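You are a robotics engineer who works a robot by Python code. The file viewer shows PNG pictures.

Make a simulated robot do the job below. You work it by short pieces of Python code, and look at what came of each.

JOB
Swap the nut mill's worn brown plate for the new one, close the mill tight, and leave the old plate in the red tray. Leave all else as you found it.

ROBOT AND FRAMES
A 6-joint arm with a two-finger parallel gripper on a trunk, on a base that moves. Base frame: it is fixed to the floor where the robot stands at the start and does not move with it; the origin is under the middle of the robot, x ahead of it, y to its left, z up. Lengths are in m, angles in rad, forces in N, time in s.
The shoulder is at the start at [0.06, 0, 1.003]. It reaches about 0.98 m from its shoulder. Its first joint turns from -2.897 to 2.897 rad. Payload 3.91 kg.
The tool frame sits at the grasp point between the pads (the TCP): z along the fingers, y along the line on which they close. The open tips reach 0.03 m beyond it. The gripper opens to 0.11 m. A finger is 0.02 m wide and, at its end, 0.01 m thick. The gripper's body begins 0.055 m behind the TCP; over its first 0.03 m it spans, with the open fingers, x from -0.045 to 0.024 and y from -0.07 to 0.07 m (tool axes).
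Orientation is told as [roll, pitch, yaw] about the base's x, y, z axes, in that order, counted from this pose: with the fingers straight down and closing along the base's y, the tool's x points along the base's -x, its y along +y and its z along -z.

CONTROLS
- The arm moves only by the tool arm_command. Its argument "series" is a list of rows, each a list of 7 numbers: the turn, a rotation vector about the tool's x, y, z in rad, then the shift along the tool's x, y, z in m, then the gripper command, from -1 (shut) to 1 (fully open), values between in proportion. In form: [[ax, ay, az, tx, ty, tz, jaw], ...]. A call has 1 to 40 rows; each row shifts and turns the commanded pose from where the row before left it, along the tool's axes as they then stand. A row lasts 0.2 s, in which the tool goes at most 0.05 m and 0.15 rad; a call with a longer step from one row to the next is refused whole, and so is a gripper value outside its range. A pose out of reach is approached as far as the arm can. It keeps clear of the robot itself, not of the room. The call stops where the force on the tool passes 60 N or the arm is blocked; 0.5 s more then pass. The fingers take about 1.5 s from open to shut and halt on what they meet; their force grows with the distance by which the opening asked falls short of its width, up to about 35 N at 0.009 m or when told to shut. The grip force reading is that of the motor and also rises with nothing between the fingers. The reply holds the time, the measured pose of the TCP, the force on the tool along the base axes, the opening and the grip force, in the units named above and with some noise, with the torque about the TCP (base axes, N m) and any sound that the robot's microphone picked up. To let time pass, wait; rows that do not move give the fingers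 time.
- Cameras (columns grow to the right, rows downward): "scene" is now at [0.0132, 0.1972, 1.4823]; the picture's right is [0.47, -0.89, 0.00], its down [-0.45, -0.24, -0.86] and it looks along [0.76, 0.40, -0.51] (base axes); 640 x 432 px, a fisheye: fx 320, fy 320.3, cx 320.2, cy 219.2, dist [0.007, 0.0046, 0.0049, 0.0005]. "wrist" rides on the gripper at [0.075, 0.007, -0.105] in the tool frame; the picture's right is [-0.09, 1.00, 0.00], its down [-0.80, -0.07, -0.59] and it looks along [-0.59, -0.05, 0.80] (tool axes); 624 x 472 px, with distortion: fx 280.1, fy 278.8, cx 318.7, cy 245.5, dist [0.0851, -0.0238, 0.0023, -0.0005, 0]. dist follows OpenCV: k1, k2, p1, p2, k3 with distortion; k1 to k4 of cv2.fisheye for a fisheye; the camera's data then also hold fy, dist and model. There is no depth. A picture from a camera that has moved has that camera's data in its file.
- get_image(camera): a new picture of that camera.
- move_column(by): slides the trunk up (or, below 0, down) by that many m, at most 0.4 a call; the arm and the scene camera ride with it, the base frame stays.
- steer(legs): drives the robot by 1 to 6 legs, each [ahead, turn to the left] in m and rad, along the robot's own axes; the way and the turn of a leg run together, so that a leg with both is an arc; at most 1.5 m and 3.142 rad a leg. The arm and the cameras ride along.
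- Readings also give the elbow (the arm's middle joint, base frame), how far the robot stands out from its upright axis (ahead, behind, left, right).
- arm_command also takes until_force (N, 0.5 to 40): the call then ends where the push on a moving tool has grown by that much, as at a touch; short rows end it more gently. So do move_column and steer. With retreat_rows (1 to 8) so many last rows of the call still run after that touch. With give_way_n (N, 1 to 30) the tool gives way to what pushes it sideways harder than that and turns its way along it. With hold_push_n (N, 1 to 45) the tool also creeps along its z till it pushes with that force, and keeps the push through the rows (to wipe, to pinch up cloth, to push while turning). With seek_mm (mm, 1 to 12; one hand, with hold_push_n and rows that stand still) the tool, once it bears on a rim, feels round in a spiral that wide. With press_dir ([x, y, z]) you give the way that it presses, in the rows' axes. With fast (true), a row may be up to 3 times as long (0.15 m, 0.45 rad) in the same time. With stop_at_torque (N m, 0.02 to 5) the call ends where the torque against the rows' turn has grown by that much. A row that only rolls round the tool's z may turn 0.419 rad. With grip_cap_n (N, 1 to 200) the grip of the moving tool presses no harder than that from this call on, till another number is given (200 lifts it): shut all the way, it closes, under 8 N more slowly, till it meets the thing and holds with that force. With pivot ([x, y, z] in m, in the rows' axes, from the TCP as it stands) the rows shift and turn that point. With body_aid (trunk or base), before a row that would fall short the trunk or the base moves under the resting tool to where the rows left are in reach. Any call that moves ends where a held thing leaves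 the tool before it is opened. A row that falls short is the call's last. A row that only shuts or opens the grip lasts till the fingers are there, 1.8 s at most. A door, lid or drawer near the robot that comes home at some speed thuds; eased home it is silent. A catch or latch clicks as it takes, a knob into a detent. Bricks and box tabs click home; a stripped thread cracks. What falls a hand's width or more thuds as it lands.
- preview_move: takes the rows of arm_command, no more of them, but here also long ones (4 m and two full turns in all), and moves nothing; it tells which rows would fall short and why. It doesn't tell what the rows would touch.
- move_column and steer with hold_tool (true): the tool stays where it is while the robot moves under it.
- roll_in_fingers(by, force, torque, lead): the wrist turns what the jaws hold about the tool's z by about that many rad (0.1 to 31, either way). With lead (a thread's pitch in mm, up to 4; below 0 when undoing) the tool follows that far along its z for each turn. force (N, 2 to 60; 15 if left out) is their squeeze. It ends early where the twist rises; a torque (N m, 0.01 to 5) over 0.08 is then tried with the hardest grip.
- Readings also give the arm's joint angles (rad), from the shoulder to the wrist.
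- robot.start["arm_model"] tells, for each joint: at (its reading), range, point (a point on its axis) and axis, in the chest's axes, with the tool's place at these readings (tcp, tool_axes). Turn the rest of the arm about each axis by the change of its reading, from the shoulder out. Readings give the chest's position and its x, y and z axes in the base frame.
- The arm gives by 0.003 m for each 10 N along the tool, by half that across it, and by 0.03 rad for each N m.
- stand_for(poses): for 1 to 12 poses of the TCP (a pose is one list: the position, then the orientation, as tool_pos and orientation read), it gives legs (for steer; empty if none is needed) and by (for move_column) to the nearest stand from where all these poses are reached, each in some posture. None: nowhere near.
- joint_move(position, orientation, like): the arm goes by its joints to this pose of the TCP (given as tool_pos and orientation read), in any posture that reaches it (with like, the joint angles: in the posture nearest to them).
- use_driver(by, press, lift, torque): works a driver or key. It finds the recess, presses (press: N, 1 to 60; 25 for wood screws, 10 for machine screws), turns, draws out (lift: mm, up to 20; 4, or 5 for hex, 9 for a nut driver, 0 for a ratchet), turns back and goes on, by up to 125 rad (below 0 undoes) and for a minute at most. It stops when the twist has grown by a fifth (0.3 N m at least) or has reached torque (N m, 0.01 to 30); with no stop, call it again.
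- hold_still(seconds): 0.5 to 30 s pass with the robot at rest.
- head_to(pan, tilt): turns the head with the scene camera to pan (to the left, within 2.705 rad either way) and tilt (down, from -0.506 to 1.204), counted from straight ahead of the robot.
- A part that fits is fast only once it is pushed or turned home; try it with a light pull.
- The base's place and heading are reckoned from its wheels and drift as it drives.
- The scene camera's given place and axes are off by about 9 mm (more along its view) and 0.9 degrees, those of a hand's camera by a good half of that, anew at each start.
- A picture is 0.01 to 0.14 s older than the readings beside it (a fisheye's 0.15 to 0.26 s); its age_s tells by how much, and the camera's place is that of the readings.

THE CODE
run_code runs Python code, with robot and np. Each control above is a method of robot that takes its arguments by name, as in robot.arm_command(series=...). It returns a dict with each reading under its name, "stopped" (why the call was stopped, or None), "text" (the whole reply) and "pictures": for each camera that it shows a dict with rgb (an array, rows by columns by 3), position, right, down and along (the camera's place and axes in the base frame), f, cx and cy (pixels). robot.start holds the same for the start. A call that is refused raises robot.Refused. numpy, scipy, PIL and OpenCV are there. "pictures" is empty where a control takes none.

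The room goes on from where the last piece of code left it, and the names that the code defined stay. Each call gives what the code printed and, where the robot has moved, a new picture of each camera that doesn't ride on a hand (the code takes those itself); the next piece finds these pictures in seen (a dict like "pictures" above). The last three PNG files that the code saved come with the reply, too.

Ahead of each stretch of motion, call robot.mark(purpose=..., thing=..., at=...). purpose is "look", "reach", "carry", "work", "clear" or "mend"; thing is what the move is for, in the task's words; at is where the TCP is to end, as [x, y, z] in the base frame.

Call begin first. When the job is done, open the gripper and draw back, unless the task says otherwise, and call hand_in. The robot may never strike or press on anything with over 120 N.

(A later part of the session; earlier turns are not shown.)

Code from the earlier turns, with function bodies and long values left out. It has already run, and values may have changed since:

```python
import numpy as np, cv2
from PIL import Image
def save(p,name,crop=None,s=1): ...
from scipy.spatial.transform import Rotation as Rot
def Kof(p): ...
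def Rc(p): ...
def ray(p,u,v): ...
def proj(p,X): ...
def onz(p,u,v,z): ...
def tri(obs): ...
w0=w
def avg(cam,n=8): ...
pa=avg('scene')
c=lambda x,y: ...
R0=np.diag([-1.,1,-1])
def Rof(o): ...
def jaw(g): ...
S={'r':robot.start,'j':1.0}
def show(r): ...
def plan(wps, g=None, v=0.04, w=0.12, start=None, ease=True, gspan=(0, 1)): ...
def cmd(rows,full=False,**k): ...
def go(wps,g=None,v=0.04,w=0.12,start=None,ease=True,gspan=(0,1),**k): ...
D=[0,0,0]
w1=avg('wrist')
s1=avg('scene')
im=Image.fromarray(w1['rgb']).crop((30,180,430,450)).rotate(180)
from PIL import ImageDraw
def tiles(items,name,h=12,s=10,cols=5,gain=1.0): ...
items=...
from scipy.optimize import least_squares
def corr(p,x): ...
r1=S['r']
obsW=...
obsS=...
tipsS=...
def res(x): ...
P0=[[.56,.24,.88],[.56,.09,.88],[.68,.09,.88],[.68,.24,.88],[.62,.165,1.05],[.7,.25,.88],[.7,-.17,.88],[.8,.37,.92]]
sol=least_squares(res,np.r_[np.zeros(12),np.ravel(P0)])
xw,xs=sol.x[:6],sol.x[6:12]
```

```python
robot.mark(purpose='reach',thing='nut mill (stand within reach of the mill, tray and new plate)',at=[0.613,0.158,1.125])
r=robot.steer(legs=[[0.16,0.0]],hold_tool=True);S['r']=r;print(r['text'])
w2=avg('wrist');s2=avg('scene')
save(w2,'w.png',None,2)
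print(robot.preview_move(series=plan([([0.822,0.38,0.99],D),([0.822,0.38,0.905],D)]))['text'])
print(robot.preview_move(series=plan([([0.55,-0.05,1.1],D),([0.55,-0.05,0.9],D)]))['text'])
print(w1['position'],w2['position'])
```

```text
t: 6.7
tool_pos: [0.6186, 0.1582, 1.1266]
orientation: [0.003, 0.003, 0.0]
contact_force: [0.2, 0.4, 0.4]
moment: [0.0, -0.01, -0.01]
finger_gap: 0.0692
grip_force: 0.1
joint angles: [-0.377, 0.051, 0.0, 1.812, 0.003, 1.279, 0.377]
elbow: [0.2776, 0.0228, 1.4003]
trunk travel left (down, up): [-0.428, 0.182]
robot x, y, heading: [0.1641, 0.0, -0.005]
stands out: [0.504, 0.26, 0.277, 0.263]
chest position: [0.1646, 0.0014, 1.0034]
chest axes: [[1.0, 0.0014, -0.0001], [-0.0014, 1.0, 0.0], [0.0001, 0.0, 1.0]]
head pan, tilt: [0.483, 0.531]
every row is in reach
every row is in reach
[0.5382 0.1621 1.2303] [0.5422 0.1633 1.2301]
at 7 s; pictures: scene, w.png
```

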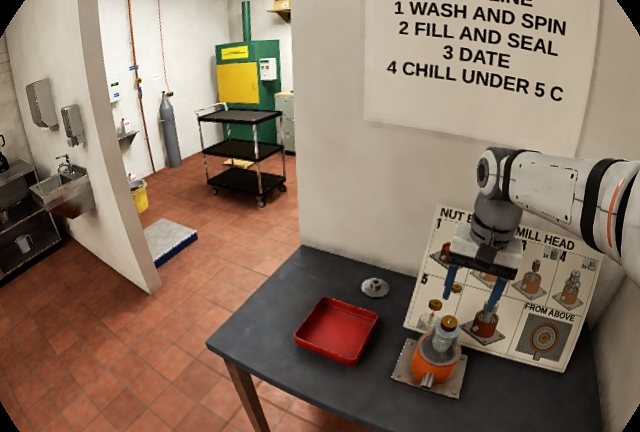

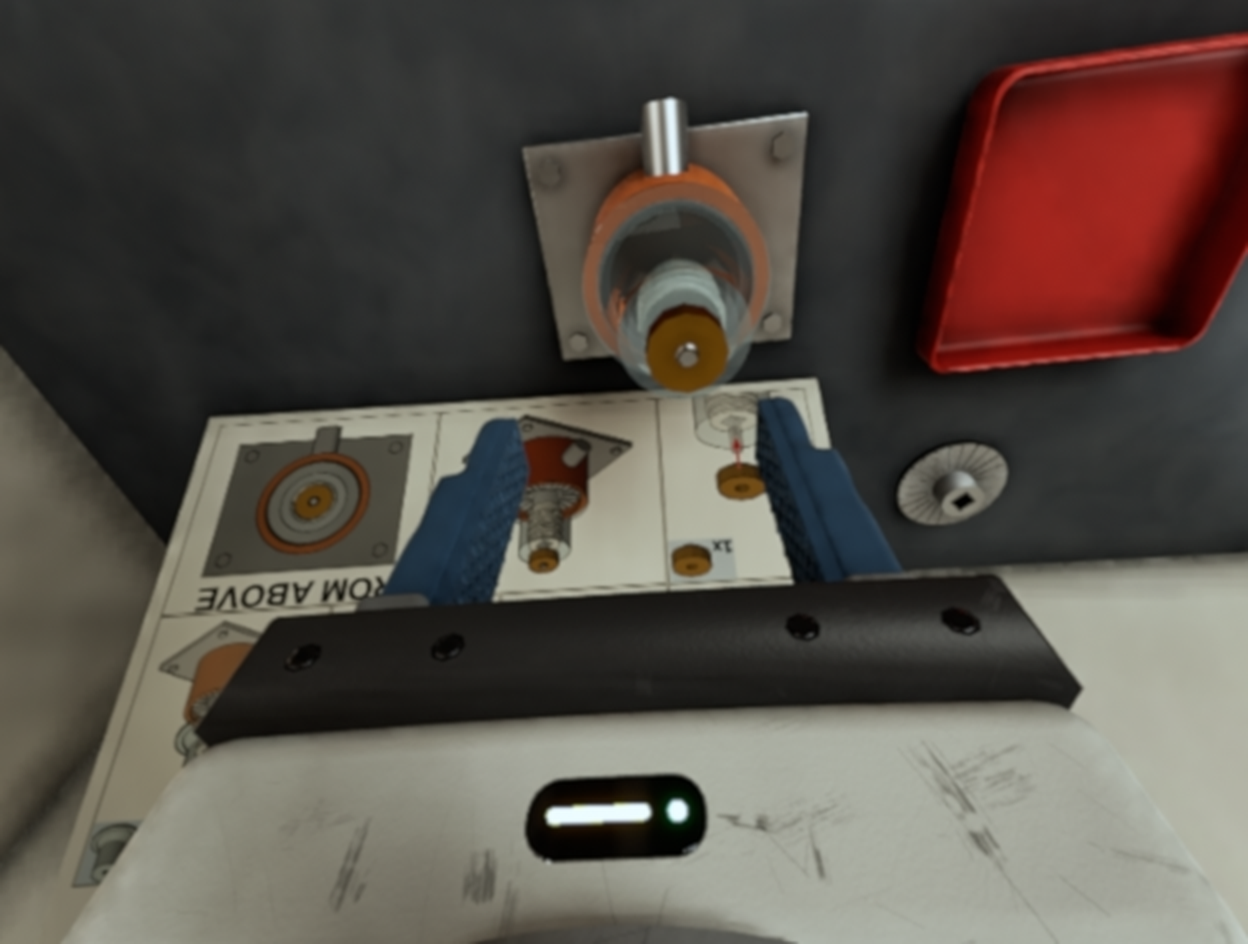

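```python
save(s2,'a.png',(380,195,610,405),5)
for i in range(4):
    r=robot.get_image(camera='wrist');p=r['pictures']['wrist'];print(p['position'],p['right'],p['along'],list(r.keys()))
print(w1['right'],w1['along'],w0['right'],w0['along'])
save(s2,'b.png',(400,305,480,395),12)
```

```text
[0.5422 0.1633 1.2301] [0.0893 0.996  0.0034] [ 0.5907 -0.0502 -0.8053] ['stopped', 'text', 'taken', 'pictures']
[0.5422 0.1633 1.2301] [0.0893 0.996  0.0034] [ 0.5907 -0.0502 -0.8053] ['stopped', 'text', 'taken', 'pictures']
[0.5422 0.1633 1.2301] [0.0893 0.996  0.0034] [ 0.5907 -0.0502 -0.8053] ['stopped', 'text', 'taken', 'pictures']
[0.5422 0.1633 1.2301] [0.0893 0.996  0.0034] [ 0.5907 -0.0502 -0.8053] ['stopped', 'text', 'taken', 'pictures']
[0.0896 0.996  0.0026] [ 0.5903 -0.051  -0.8056] [0.0885 0.996  0.0007] [ 0.5923 -0.0521 -0.804 ]
at 7 s; pictures: a.png, b.png
```

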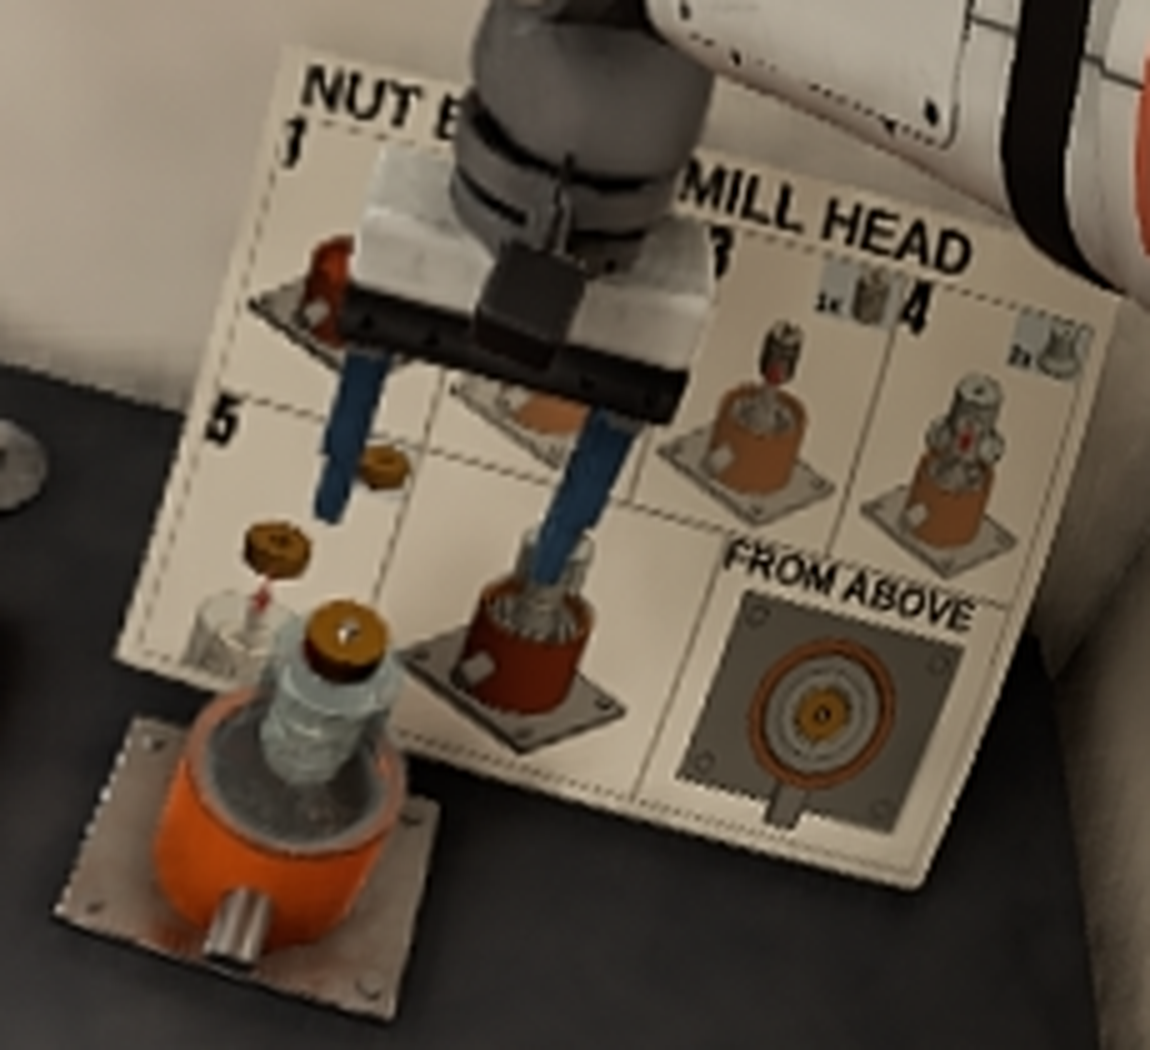

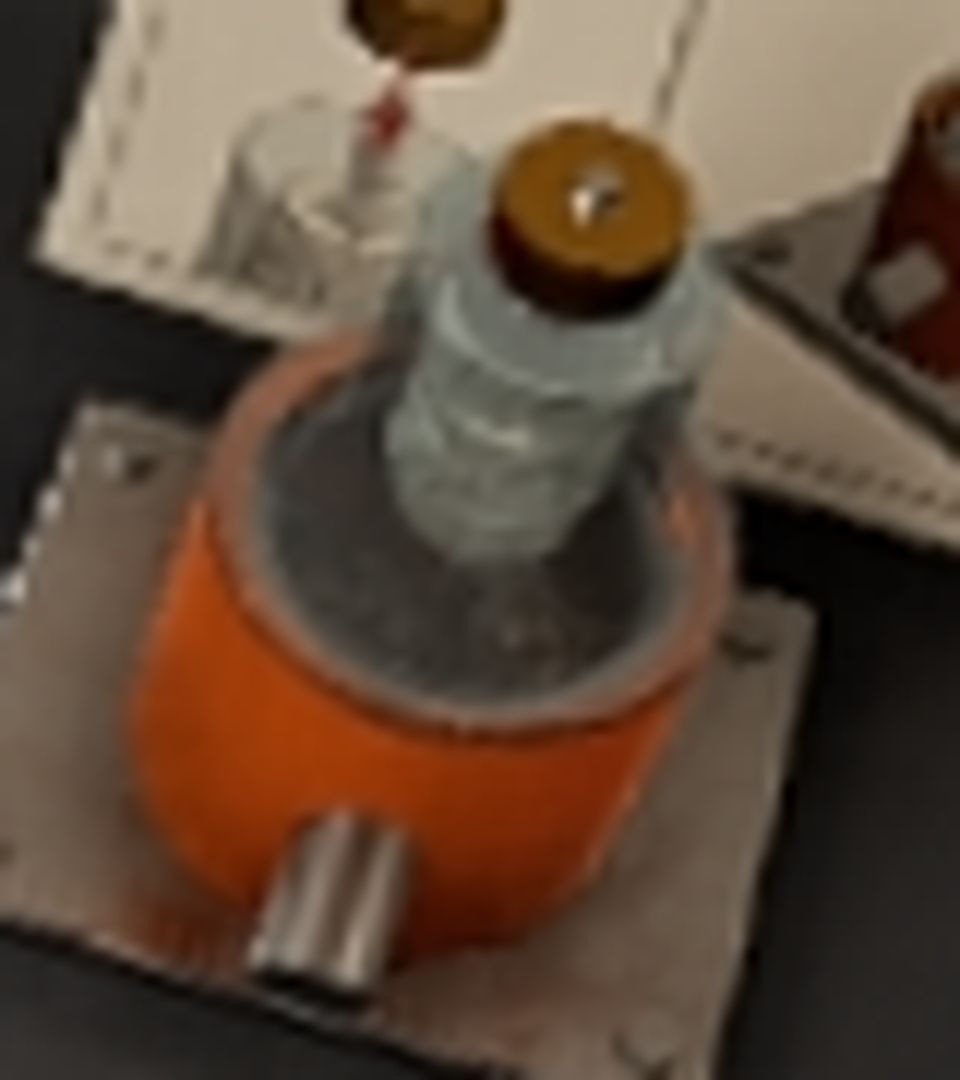

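```python
robot.mark(purpose='reach',thing='brass nut of the mill',at=[0.628,0.174,1.05])
r=go([([0.628,0.174,1.085],[0,0,-1.2])],g=0.06)
w3=avg('wrist',4);s3=avg('scene',4)
save(w3,'w.png',None,2);print(w3['position'],r['joint angles'])
```

```text
{'t': 9.8, 'tool_pos': [0.6266, 0.1749, 1.0834], 'orientation': [0.004, 0.0, -1.201], 'contact_force': [-0.6, 0.5, 0.1], 'moment': [0.0, 0.0, -0.01], 'finger_gap': 0.06, 'grip_force': 0.1, 'stopped': None}
  > joints allow a turn about the tool's z of: [1.396, -4.538]
[0.6056 0.2459 1.19  ] [-0.405, 0.11, 0.0, 1.855, 0.002, 1.173, 1.604]
at 10 s; pictures: scene, w.png
```

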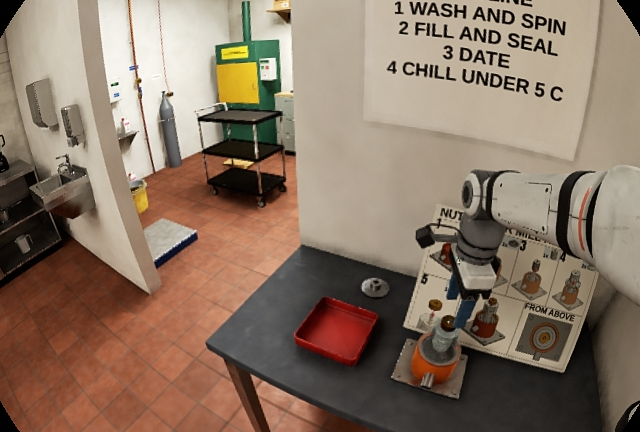

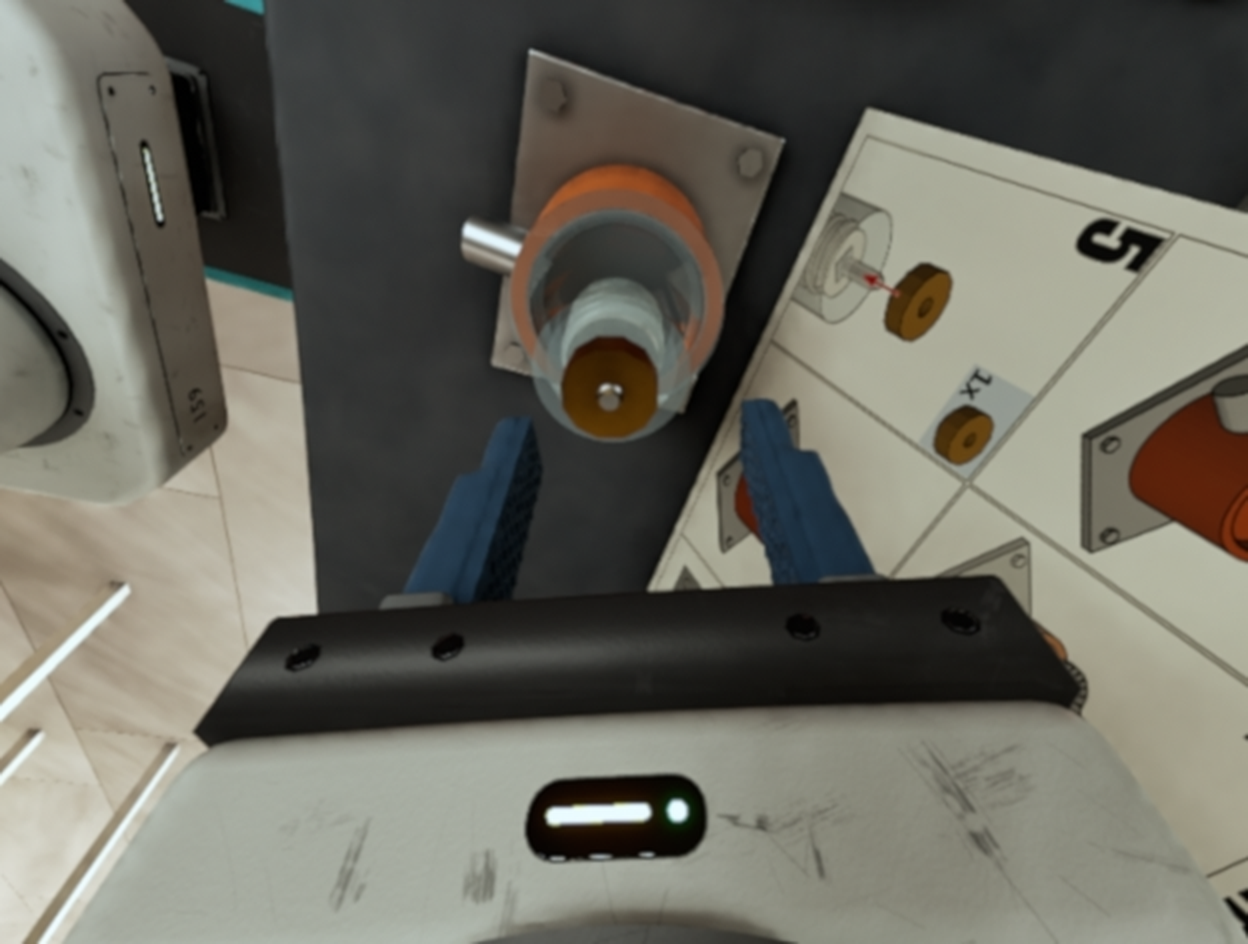

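```python
o2=[(w2,0,404,55),(w2,1,260.7,73.5),(w2,2,280.6,180),(w2,3,395.5,169),(w2,4,343.3,177.7),(w2,5,408.3,188.6),(w2,6,103.5,208.3),(w2,7,481.3,250),(w2,8,288.5,171),(w2,9,385.5,162),
(w3,0,264.5,24),(w3,1,245,182),(w3,2,342,206.3),(w3,3,392.3,69.6),(w3,4,304.2,199.5),(w3,5,433,53.3),(w3,9,374.5,81)]
tiles([(p,u,v) for p,i,u,v in o2],'t.png',gain=1.3)
save(w3,'w.png',(230,70,390,230),7)
```

```text
at 10 s; pictures: t.png, w.png
```

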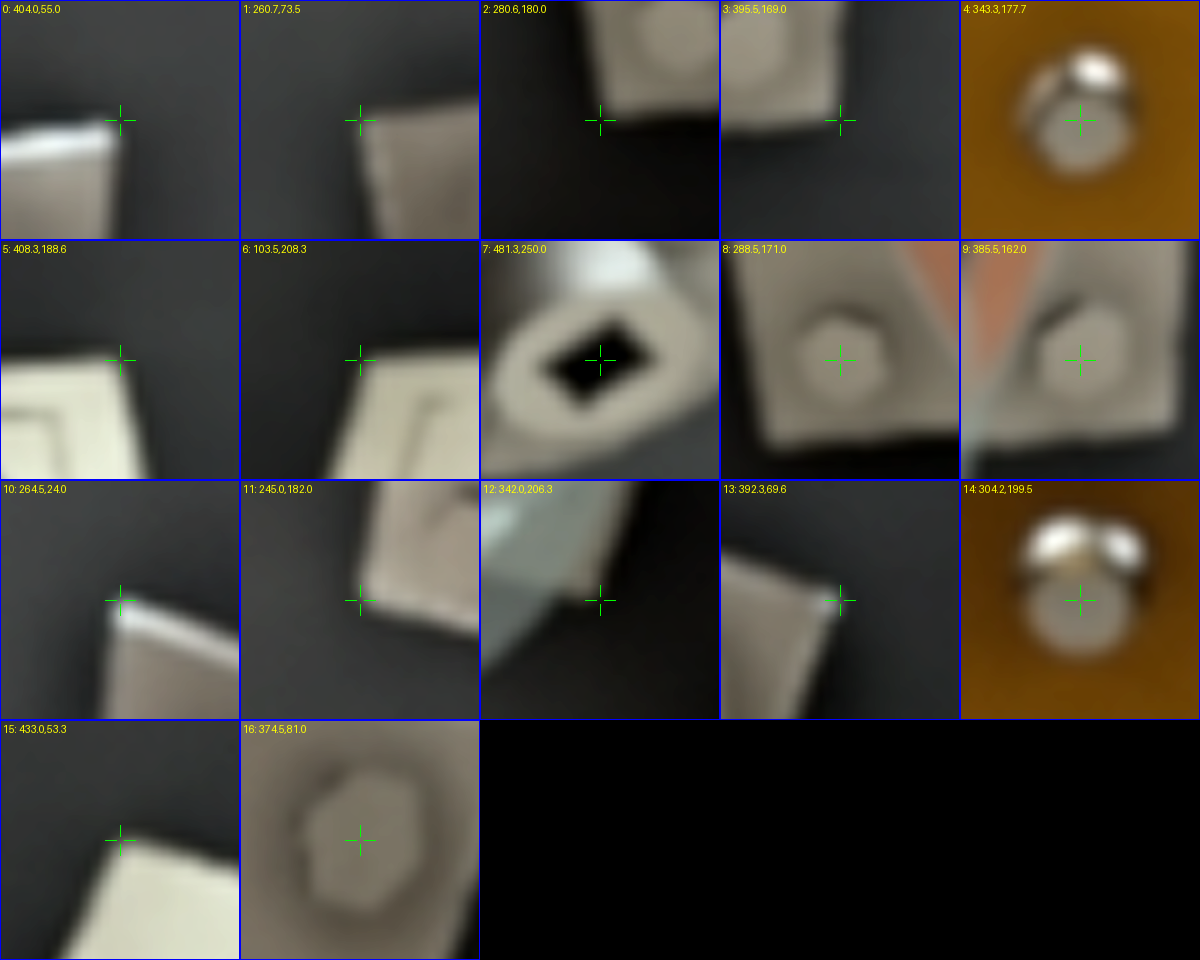

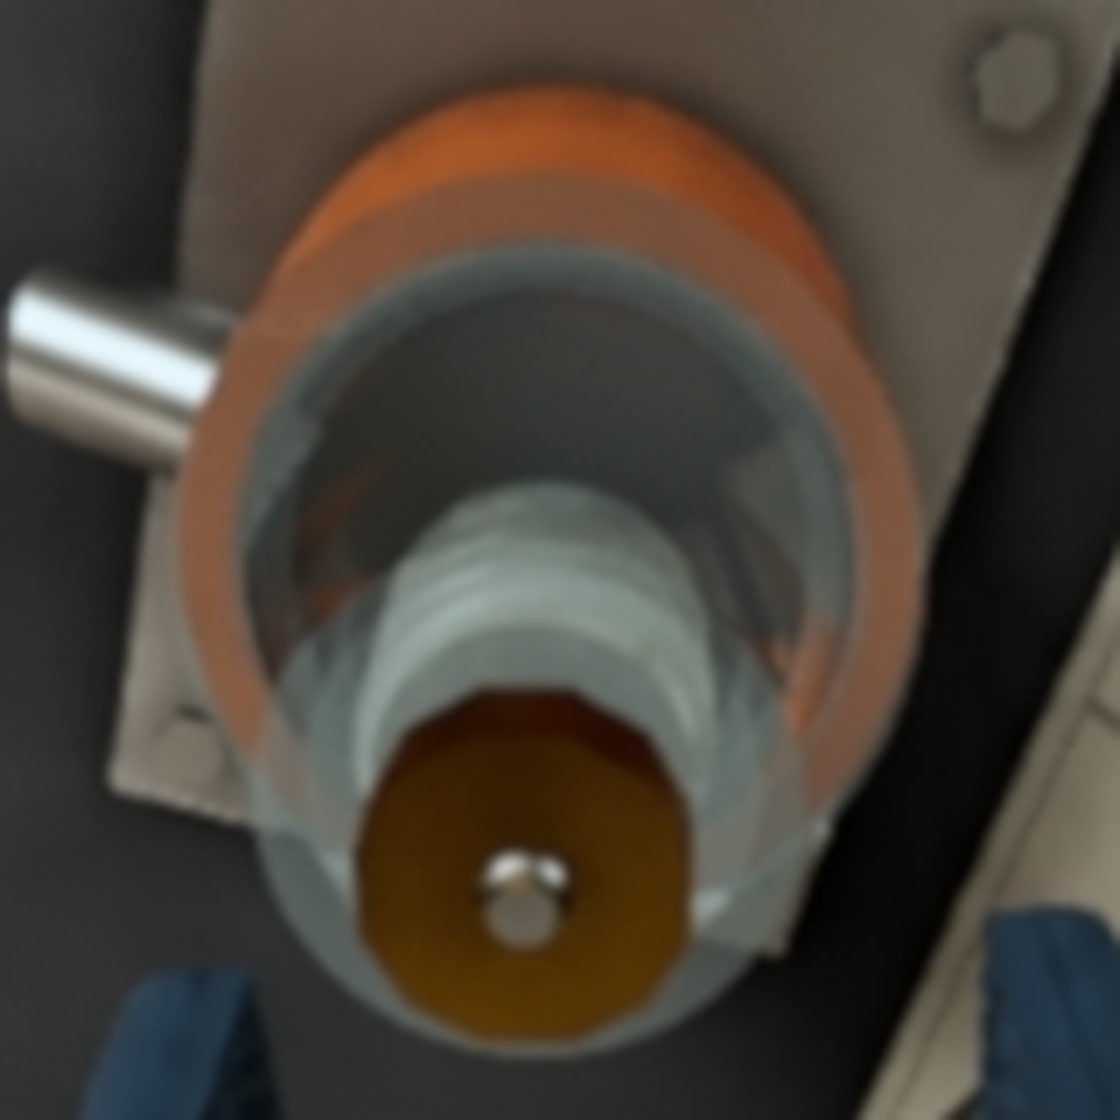

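```python
o2=[(w2,0,404,55.2),(w2,1,260.8,73.0),(w2,2,281.1,179.8),(w2,3,395.2,169),(w2,4,343.6,178.9),(w2,5,408.2,188.4),(w2,6,103.9,208.0),(w2,7,481.1,250.3),(w2,8,288.6,171.1),(w2,9,385.8,161.5),
(w3,0,264.2,23.6),(w3,1,244.9,182.3),(w3,2,341.4,206.6),(w3,3,392.4,69.3),(w3,4,304.1,200.2),(w3,5,433.1,52.9),(w3,9,374.9,81)]
o1=[(w0,0,499.8,219.8),(w0,1,395,228),(w0,2,391.2,284.6),(w1,0,403,59.3),(w1,1,260.8,76.7),(w1,2,280.8,182.6),(w1,3,394.5,171.8),(w1,4,342.4,183.2),(w1,5,407.4,190.8),(w1,6,104.7,210.2),(w1,7,480,252.3),(w1,8,288.5,173.7)]
# camera in tool frame
Rt0=np.array(robot.start['arm_model']['tool_axes']).T
Rct=Rof([0.0002,0.0005,0.0005]).T@Rc(w0)
for p,pos,o in [(w0,[0.3969,-0.0044,1.1351],[0,.001,.001]),(w1,[0.6133,0.1575,1.1248],[.003,.003,-.001]),(w2,[0.6186,0.1582,1.1266],[.003,.003,0]),(w3,[0.6266,0.1749,1.0834],[.004,0,-1.201])]:
    print(Rof(o).T@(p['position']-pos),Rot.from_matrix(Rof(o).T@Rc(p)@Rct.T).as_rotvec())
tct=np.array([0.0750,0.0058,-0.105])
wt=dict(w0);wt['position']=tct;wt['right'],wt['down'],wt['along']=Rct.T
fing=[(-0.030,264.3,208.1),(0.030,370.3,199.9),(-0.0346,257.6,208.9),(0.0346,379.1,199.1),(-0.0548,222,211.3),(0.0548,415.7,197.3)]
def res(x):
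    P=x[11:].reshape(-1,3);o=[]
    Rz=Rot.from_euler('z',x[8]).as_matrix()
    for p,i,u,v in o1:o+=list((proj(corr(p,x[:6]),Rz@P[i]+[x[6],x[7],0])[0]-[u,v])/0.5)
    for p,i,u,v in o2:o+=list((proj(corr(p,x[:6]),P[i])[0]-[u,v])/(0.5 if i!=4 else .25))
    for y,u,v in fing:o+=list((proj(corr(wt,x[:6]),[x[9],y,x[10]])[0]-[u,v])/1.2)
    o+=list(x[:3]/0.005)+list(x[3:6]/0.006)+list(x[6:9]/0.004)+[(x[9]-.006)/.003,(x[10]-.03)/.003]
    o+=list((P[:4,2]-P[:4,2].mean())/0.002)
    return o
P0=[[.56,.24,.88],[.56,.09,.88],[.68,.09,.88],[.68,.24,.88],[.62,.165,1.05],[.7,.25,.88],[.7,-.17,.88],[.8,.37,.92],[.68,.11,.88],[.68,.23,.88]]
sol=least_squares(res,np.r_[np.zeros(9),.006,.03,np.ravel(P0)]);print(sol.cost,sol.x[:11]);PP=sol.x[11:].reshape(-1,3);print(PP,PP[:4].mean(0));print(np.round(sol.fun,1))
sd=np.sqrt(np.diag(np.linalg.inv(sol.jac.T@sol.jac)));print(sd[:11],sd[23:26])
xw=sol.x[:6]
```

```text
[ 0.0752  0.0058 -0.1049] [-0.0002 -0.0005  0.0005]
[ 0.0754  0.0048 -0.1053] [ 0.0006 -0.0001 -0.0004]
[ 0.0767  0.0054 -0.1033] [-0.0001 -0.0005  0.0003]
[ 0.0738  0.0065 -0.1066] [ 0.0005  0.0035 -0.004 ]
10.48323568099182 [ 0.0011 -0.0057 -0.0108  0.0025 -0.0046 -0.0009 -0.001  -0.0015 -0.0011
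  0.0107  0.0318]
[[ 0.5563  0.2507  0.8789]
 [ 0.5575  0.1005  0.8787]
 [ 0.6781  0.1012  0.8789]
 [ 0.6767  0.2517  0.8793]
 [ 0.6172  0.176   1.0351]
 [ 0.7083  0.2726  0.8742]
 [ 0.6802 -0.1134  0.9195]
 [ 0.8138  0.3851  0.8905]
 [ 0.658   0.1163  0.9012]
 [ 0.6645  0.2388  0.881 ]] [0.6172 0.176  0.8789]
[ 0.2  0.4  0.4  0.4 -0.4 -0.4 -0.4  0.  -0.3 -0.1  0.7 -0.2 -0.2 -0.2
  0.2  0.1 -0.  -0.1  0.1 -0.1 -0.1 -0.1 -0.1 -0.  -0.3 -0.2 -0.5 -0.2
  0.3  0.8  0.   0.2 -0.5  0.9  0.1  0.  -0.1  0.1  0.1  0.1  0.1  0.
  0.2 -0.3  0.2 -0.3  0.5 -0.5 -0.6  0.5  0.  -0.1 -0.6 -0.7  0.   0.
  0.2  0.2  1.2  0.3  0.8  0.1  0.1  0.1  0.4  0.2  0.7  0.3  1.  -0.9
  0.2 -1.1 -2.2  0.4 -0.8 -0.2 -0.2 -0.4 -0.3  1.6  0.6 -0.  -0.1 -0.
  0.2]
[0.0004 0.0019 0.0022 0.004  0.0016 0.0017 0.0005 0.0014 0.0021 0.0008
 0.0026] [0.0002 0.0002 0.0028]
at 10 s; pictures: none, as the robot has not moved
```

```python
AX=np.array([0.6172,0.176])
def fitcirc(p,uvs,ax=None,z0=1.0):
    ax=AX if ax is None else ax
    f=lambda x:[np.linalg.norm(onz(p,u,v,x[0])[:2]-ax)-x[1] for u,v in uvs]
    s=least_squares(f,[z0,.02]);return s.x,np.round(s.fun*1000,1)
W3=corr(w3,xw);k=lambda L:[(230+x/7-.5,70+y/7-.5) for x,y in L]
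print('nut top',fitcirc(W3,k([(357,885),(693,890),(525,1047),(527,735)])))
print('cover top',fitcirc(W3,k([(250,800),(525,1062),(808,790),(300,945),(740,960),(330,625)])))
print('flange',fitcirc(W3,k([(178,540),(925,560),(560,165),(330,255),(800,270)])))
print('bowl inner',fitcirc(W3,k([(238,560),(858,570),(550,240)])))
print('auger top',fitcirc(W3,k([(535,622),(400,700),(660,700)])))
def zfor(p,u,v,rad,ax=None):
    ax=AX if ax is None else ax
    o,d=ray(p,u,v);e=o[:2]-ax;t=np.roots([d[:2]@d[:2],2*e@d[:2],e@e-rad**2]);return o[2]+np.sort(t)*d[2]
print('nut bottom',zfor(W3,*k([(527,685)])[0],0.016))
print('nut corners',[np.degrees(np.arctan2(*(onz(W3,*q,1.019)[:2]-AX)[::-1])) for q in k([(483,686),(570,686),(645,730),(410,730)])])
def tool(p):
    R=Rc(p)@Rct.T;return np.array(p['position'])-R@tct,Rot.from_matrix(R@R0).as_euler('xyz')
print(tool(w3),tool(w2),tool(w1))
```

```text
nut top (array([1.0322, 0.0155]), array([-0.4,  0.1,  0.2,  0.2]))
cover top (array([1.0165, 0.0268]), array([ 0.3,  0.2,  0.5,  0.3, -1. , -0.3]))
flange (array([0.9478, 0.0462]), array([-0.2,  0.5,  0.6, -1.4,  0.5]))
bowl inner (array([0.9451, 0.039 ]), array([ 0.2, -0.3,  0.1]))
auger top (array([1.0021, 0.0151]), array([ 0.1,  0.2, -0.3]))
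nut bottom [1.0213 0.9373]
nut corners [np.float64(120.09380297497691), np.float64(90.30427632049049), np.float64(60.24299769338681), np.float64(150.97873804645047)]
(array([0.6278, 0.1744, 1.0847]), array([ 0.0035,  0.0035, -1.197 ])) (array([0.6169, 0.1578, 1.1249]), array([ 0.0031,  0.0025, -0.0003])) (array([0.6129, 0.1565, 1.1251]), array([ 0.0024,  0.0029, -0.0006]))
at 10 s; pictures: none, as the robot has not moved
```

```python
AM=robot.start['arm_model']
def fk(q):
    R=np.eye(3);t=np.zeros(3)
    for a,pt,at,qi in zip(AM['axis'],AM['point'],AM['at'],q):
        a=np.array(a,float)
        if not a.any():continue
        Ri=Rot.from_rotvec(a/np.linalg.norm(a)*(qi-at)).as_matrix();ti=np.array(pt)-Ri@pt
        t=R@ti+t;R=R@Ri
    return R@AM['tcp']+t,Rot.from_matrix(R@Rt0@R0).as_euler('xyz')
r=S['r'];print(fk(r['joint angles']),r['chest position'],r['chest axes'],r['robot x, y, heading'])
print(fk([-0.377, 0.051, 0.0, 1.812, 0.003, 1.279, 0.377]),fk(r1['joint angles']))
LOG=[r]
robot.mark(purpose='reach',thing='brass nut of the mill',at=[0.6172,0.176,1.053])
r=go([([0.6185,0.176,1.068],[0,0,-1.29]),([0.6172,0.176,1.053],[0,0,-1.309])],g=0.044,v=0.012,start=([0.6272,0.1746,1.084],[0.003,0.002,-1.199]),until_force=5)
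LOG.append(r)
w4=avg('wrist',4);print(tool(w4),fk(r['joint angles']),r['chest position'],r['chest axes'])
save(w4,'w.png',(220,100,420,290),6)
```

```text
(array([0.4627, 0.173 , 0.0814]), array([ 0.0035,  0.002 , -1.1997])) [0.1645, 0.0015, 1.0034] [[1.0, 0.0013, 0.0], [-0.0013, 1.0, -0.0001], [0.0, 0.0001, 1.0]] [0.1641, 0.0, -0.005]
(array([0.4533, 0.1563, 0.1223]), array([ 0.0025,  0.0014, -0.0008])) (array([0.613 , 0.1573, 0.1215]), array([ 0.0025,  0.0022, -0.0024]))
{'t': 11.8, 'tool_pos': [0.6187, 0.1744, 1.0517], 'orientation': [-0.001, 0.0, -1.304], 'contact_force': [-0.5, -0.2, 0.2], 'moment': [-0.02, -0.01, 0.01], 'finger_gap': 0.0429, 'grip_force': 0.1, 'stopped': None}
  > joints allow a turn about the tool's z of: [1.222, -4.712]
(array([0.6188, 0.1739, 1.0525]), array([-0.0022, -0.0009, -1.3028])) (array([0.4533, 0.1733, 0.0498]), array([-0.0024, -0.0004, -1.3059])) [0.1646, 0.0015, 1.0034] [[1.0, 0.0013, -0.0001], [-0.0013, 1.0, 0.0], [0.0001, 0.0, 1.0]]
at 12 s; pictures: scene, w.png
```

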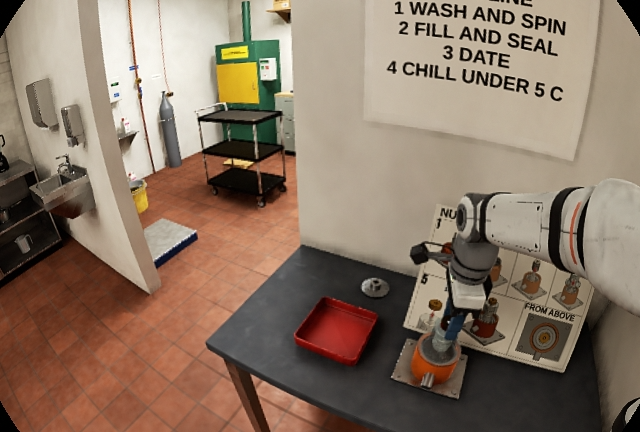

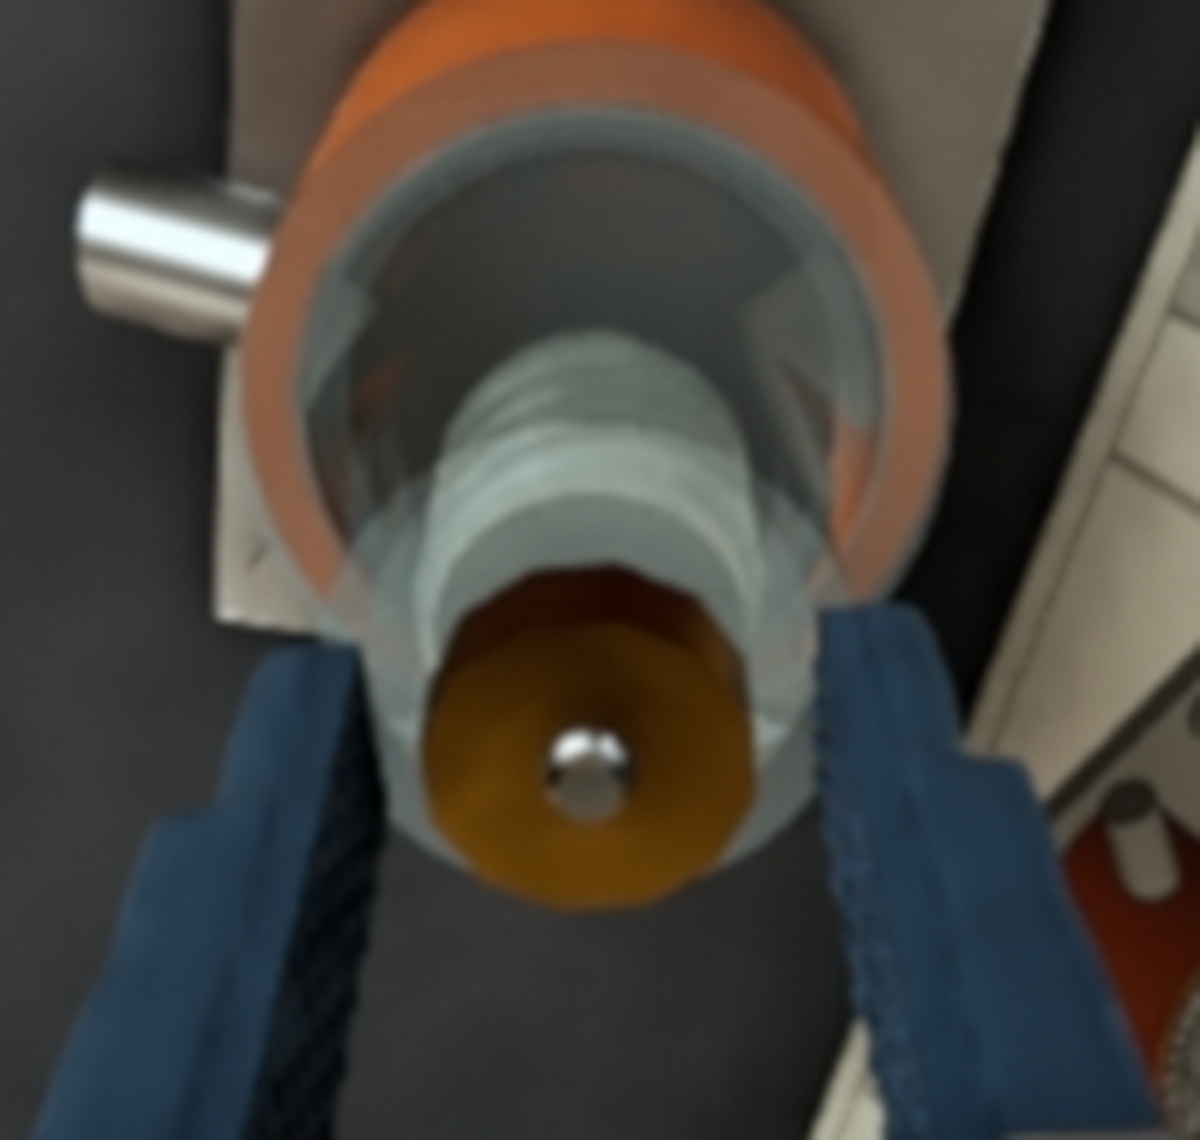

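```python
CH=np.array([0.16457,0.0015,1.0034]);RCH=Rot.from_euler('z',-0.00133).as_matrix()
def fkw(q):
    p,o=fk(q);return CH+RCH@p,o+[0,0,-0.00133]
def setpose(p,pos,o):
    q=dict(p);R=Rof(o);q['position']=np.array(pos)+R@tct;q['right'],q['down'],q['along']=(R@Rct).T;return q
def fuse(p,q):
    a,b=fkw(q);c_,d=tool(p);d[2]=b[2]+(d[2]-b[2]+np.pi)%(2*np.pi)-np.pi;return setpose(p,.75*a+.25*c_,.75*b+.25*d)
F={id(w2):fuse(w2,[-0.377, 0.051, 0.0, 1.812, 0.003, 1.279, 0.377]),id(w3):fuse(w3,LOG[0]['joint angles']),id(w4):fuse(w4,LOG[1]['joint angles'])}
o2=[(F.get(id(p),p),i,u,v) for p,i,u,v in o2+[(w4,4,317.3,231.5),(w4,1,255.2,203)]]
sol=least_squares(res,sol.x);print(sol.cost,sol.x[:11]);PP=sol.x[11:].reshape(-1,3);print(PP,PP[:4].mean(0));print(np.round(sol.fun,1))
xw=sol.x[:6]
print(fkw(S['r']['joint angles']))
W4=corr(F[id(w4)],xw);k4=lambda L:[(220+x/6-.5,100+y/6-.5) for x,y in L]
AX=PP[4,:2].copy()
print('nut top',fitcirc(W4,k4([(422,750),(757,770),(590,910),(575,620)])))
print('nut bottom',zfor(W4,*k4([(572,565)])[0],0.0153))
```

```text
11.830656658567635 [ 0.0016 -0.0057 -0.0115  0.0041 -0.0042 -0.0013 -0.0018 -0.0018  0.0001
  0.0111  0.0317]
[[ 0.5566  0.2512  0.8787]
 [ 0.5576  0.1006  0.8793]
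 [ 0.6783  0.1013  0.8789]
 [ 0.6772  0.252   0.8792]
 [ 0.6173  0.1763  1.0359]
 [ 0.7089  0.273   0.874 ]
 [ 0.6877 -0.1272  0.9044]
 [ 0.8338  0.4003  0.867 ]
 [ 0.6676  0.1127  0.8771]
 [ 0.665   0.2391  0.881 ]] [0.6174 0.1763 0.879 ]
[ 0.1  0.3  0.2  0.9 -0.6 -0.2 -0.1 -0.  -0.6 -0.1  0.7 -0.2 -0.1 -0.
  0.6 -0.2 -0.   0.1 -0.4  0.1  0.1  0.1 -0.2 -0.  -0.1 -0.2 -0.5 -0.2
  0.5  0.4  0.   0.1  0.  -0.2 -0.  -0.1  0.4 -0.1 -0.1 -0.1  0.2  0.
  0.3 -0.4  0.1 -0.1  0.4  0.4 -0.5  0.6 -0.  -0.1 -1.   0.9 -0.  -0.
  0.3  0.3  1.  -0.5 -0.2 -1.4  0.4  0.3 -0.2  0.2 -0.6  0.1 -0.6  0.3
 -0.   0.3 -0.2 -0.8  0.3 -1.1 -2.3  0.7 -0.7 -0.2 -0.5 -0.5  0.   1.7
  0.6 -0.2  0.1 -0.1  0.1]
(array([0.6181, 0.1742, 1.0532]), array([-0.0024, -0.0004, -1.3072]))
nut top (array([1.033 , 0.0157]), array([-0.3, -0.2,  0.2,  0.3]))
nut bottom [1.0208 0.9582]
at 12 s; pictures: none, as the robot has not moved
```

```python
def here(): return fkw(S['r']['joint angles'])
def mv(wps,**k):
    r=go(wps,start=here(),**k);print('   fk',*here());return r
def still(n,g=None,**k):
    j=S['j'] if g is None else jaw(g)
    r=cmd([[0,0,0,0,0,0,j]]*n,**k);print('   fk',*here());return r
def wpic(n=4):
    return corr(fuse(avg('wrist',n),S['r']['joint angles']),xw)
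robot.mark(purpose='work',thing='brass nut: unscrew it',at=[0.6173,0.1762,1.054])
r=mv([([0.6173,0.1762,1.0535],[0,0,-1.309])],g=0.034)
r=still(1,g=0)
rows=[[0,0,-a,0,0,0,-1] for a in (0.08,0.15,0.2,0.3,0.32)]
r=cmd(rows,stop_at_torque=1.2);print(here())
w5=wpic();save(w5,'w.png',(220,100,420,290),6)
```

```text
{'t': 12.3, 'tool_pos': [0.6177, 0.1762, 1.0533], 'orientation': [-0.003, 0.0, -1.316], 'contact_force': [-0.1, 0.6, 0.1], 'moment': [-0.02, -0.02, 0.0], 'finger_gap': 0.0339, 'grip_force': 0.1, 'stopped': None}
  > joints allow a turn about the tool's z of: [1.222, -4.712]
   fk [0.6176 0.1758 1.0547] [-0.0004 -0.0001 -1.3172]
{'t': 12.9, 'tool_pos': [0.6178, 0.176, 1.0532], 'orientation': [-0.003, 0.0, -1.316], 'contact_force': [-0.7, -0.9, 0.1], 'moment': [0.03, -0.05, 0.03], 'finger_gap': 0.03, 'grip_force': 35.1, 'stopped': None}
  > mean force: [-0.14, -0.35, 0.18]
  > joints allow a turn about the tool's z of: [1.222, -4.712]
   fk [0.6177 0.1759 1.0538] [-0.0024 -0.0004 -1.3172]
{'t': 14.4, 'tool_pos': [0.6174, 0.1767, 1.0531], 'orientation': [-0.002, -0.001, -0.254], 'contact_force': [-1.8, 1.3, 0.3], 'moment': [-0.03, 0.07, -0.04], 'finger_gap': 0.0287, 'grip_force': 35.2, 'stopped': None}
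  > joints allow a turn about the tool's z of: [2.269, -3.665]
(array([0.617 , 0.1765, 1.054 ]), array([-0.0003,  0.0003, -0.2552]))
at 14 s; pictures: scene, w.png
```

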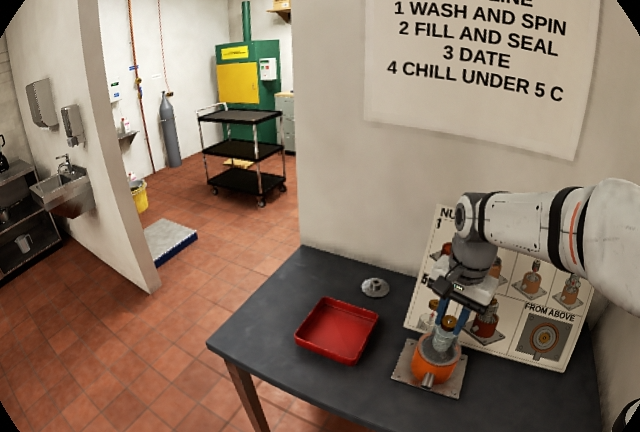

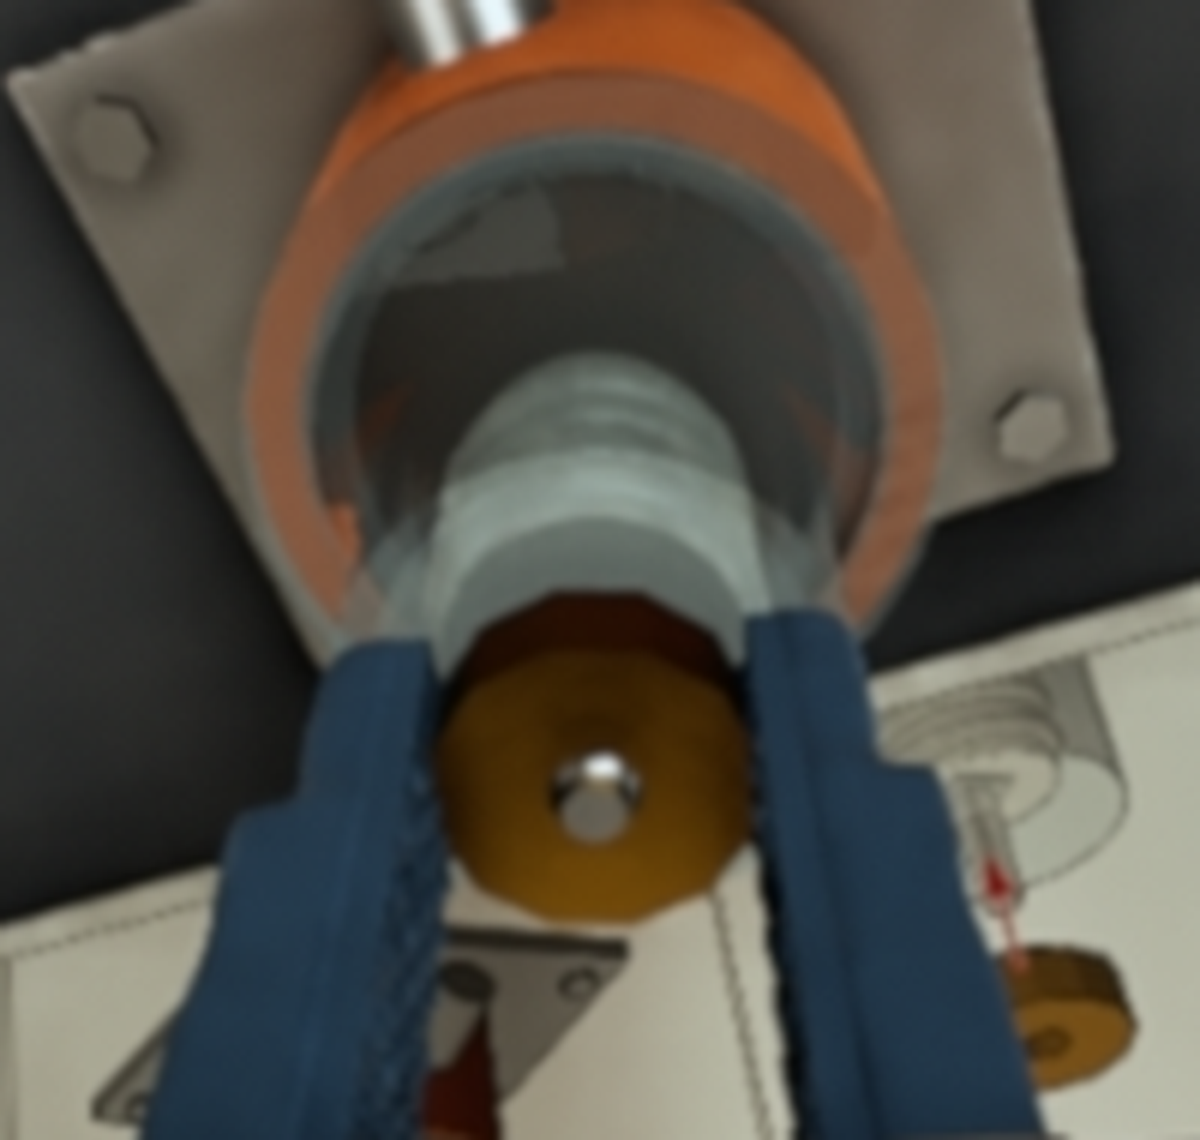

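```python
rows=[[0,0,-a,0,0,0,-1] for a in [0.25]+[0.4]*7+[0.3]]
r=cmd(rows+[[0,0,0,0,0,0,-1]]*2,stop_at_torque=1.0);print(here())
w6=wpic();save(w6,'w.png',(220,100,420,290),6);save(w6,'w2.png',None,2)
```

```text
{'t': 16.6, 'tool_pos': [0.617, 0.1782, 1.0552], 'orientation': [0.001, 0.0, 3.094], 'contact_force': [1.5, -2.5, 3.0], 'moment': [-0.1, 0.0, -0.04], 'finger_gap': 0.0287, 'grip_force': 34.3, 'stopped': None}
  > mean force: [1.34, -2.68, 2.76]
  > joints allow a turn about the tool's z of: [5.585, -0.349]
(array([0.6177, 0.1769, 1.0545]), array([ 0.0022, -0.0004,  3.0907]))
at 17 s; pictures: scene, w.png, w2.png
```

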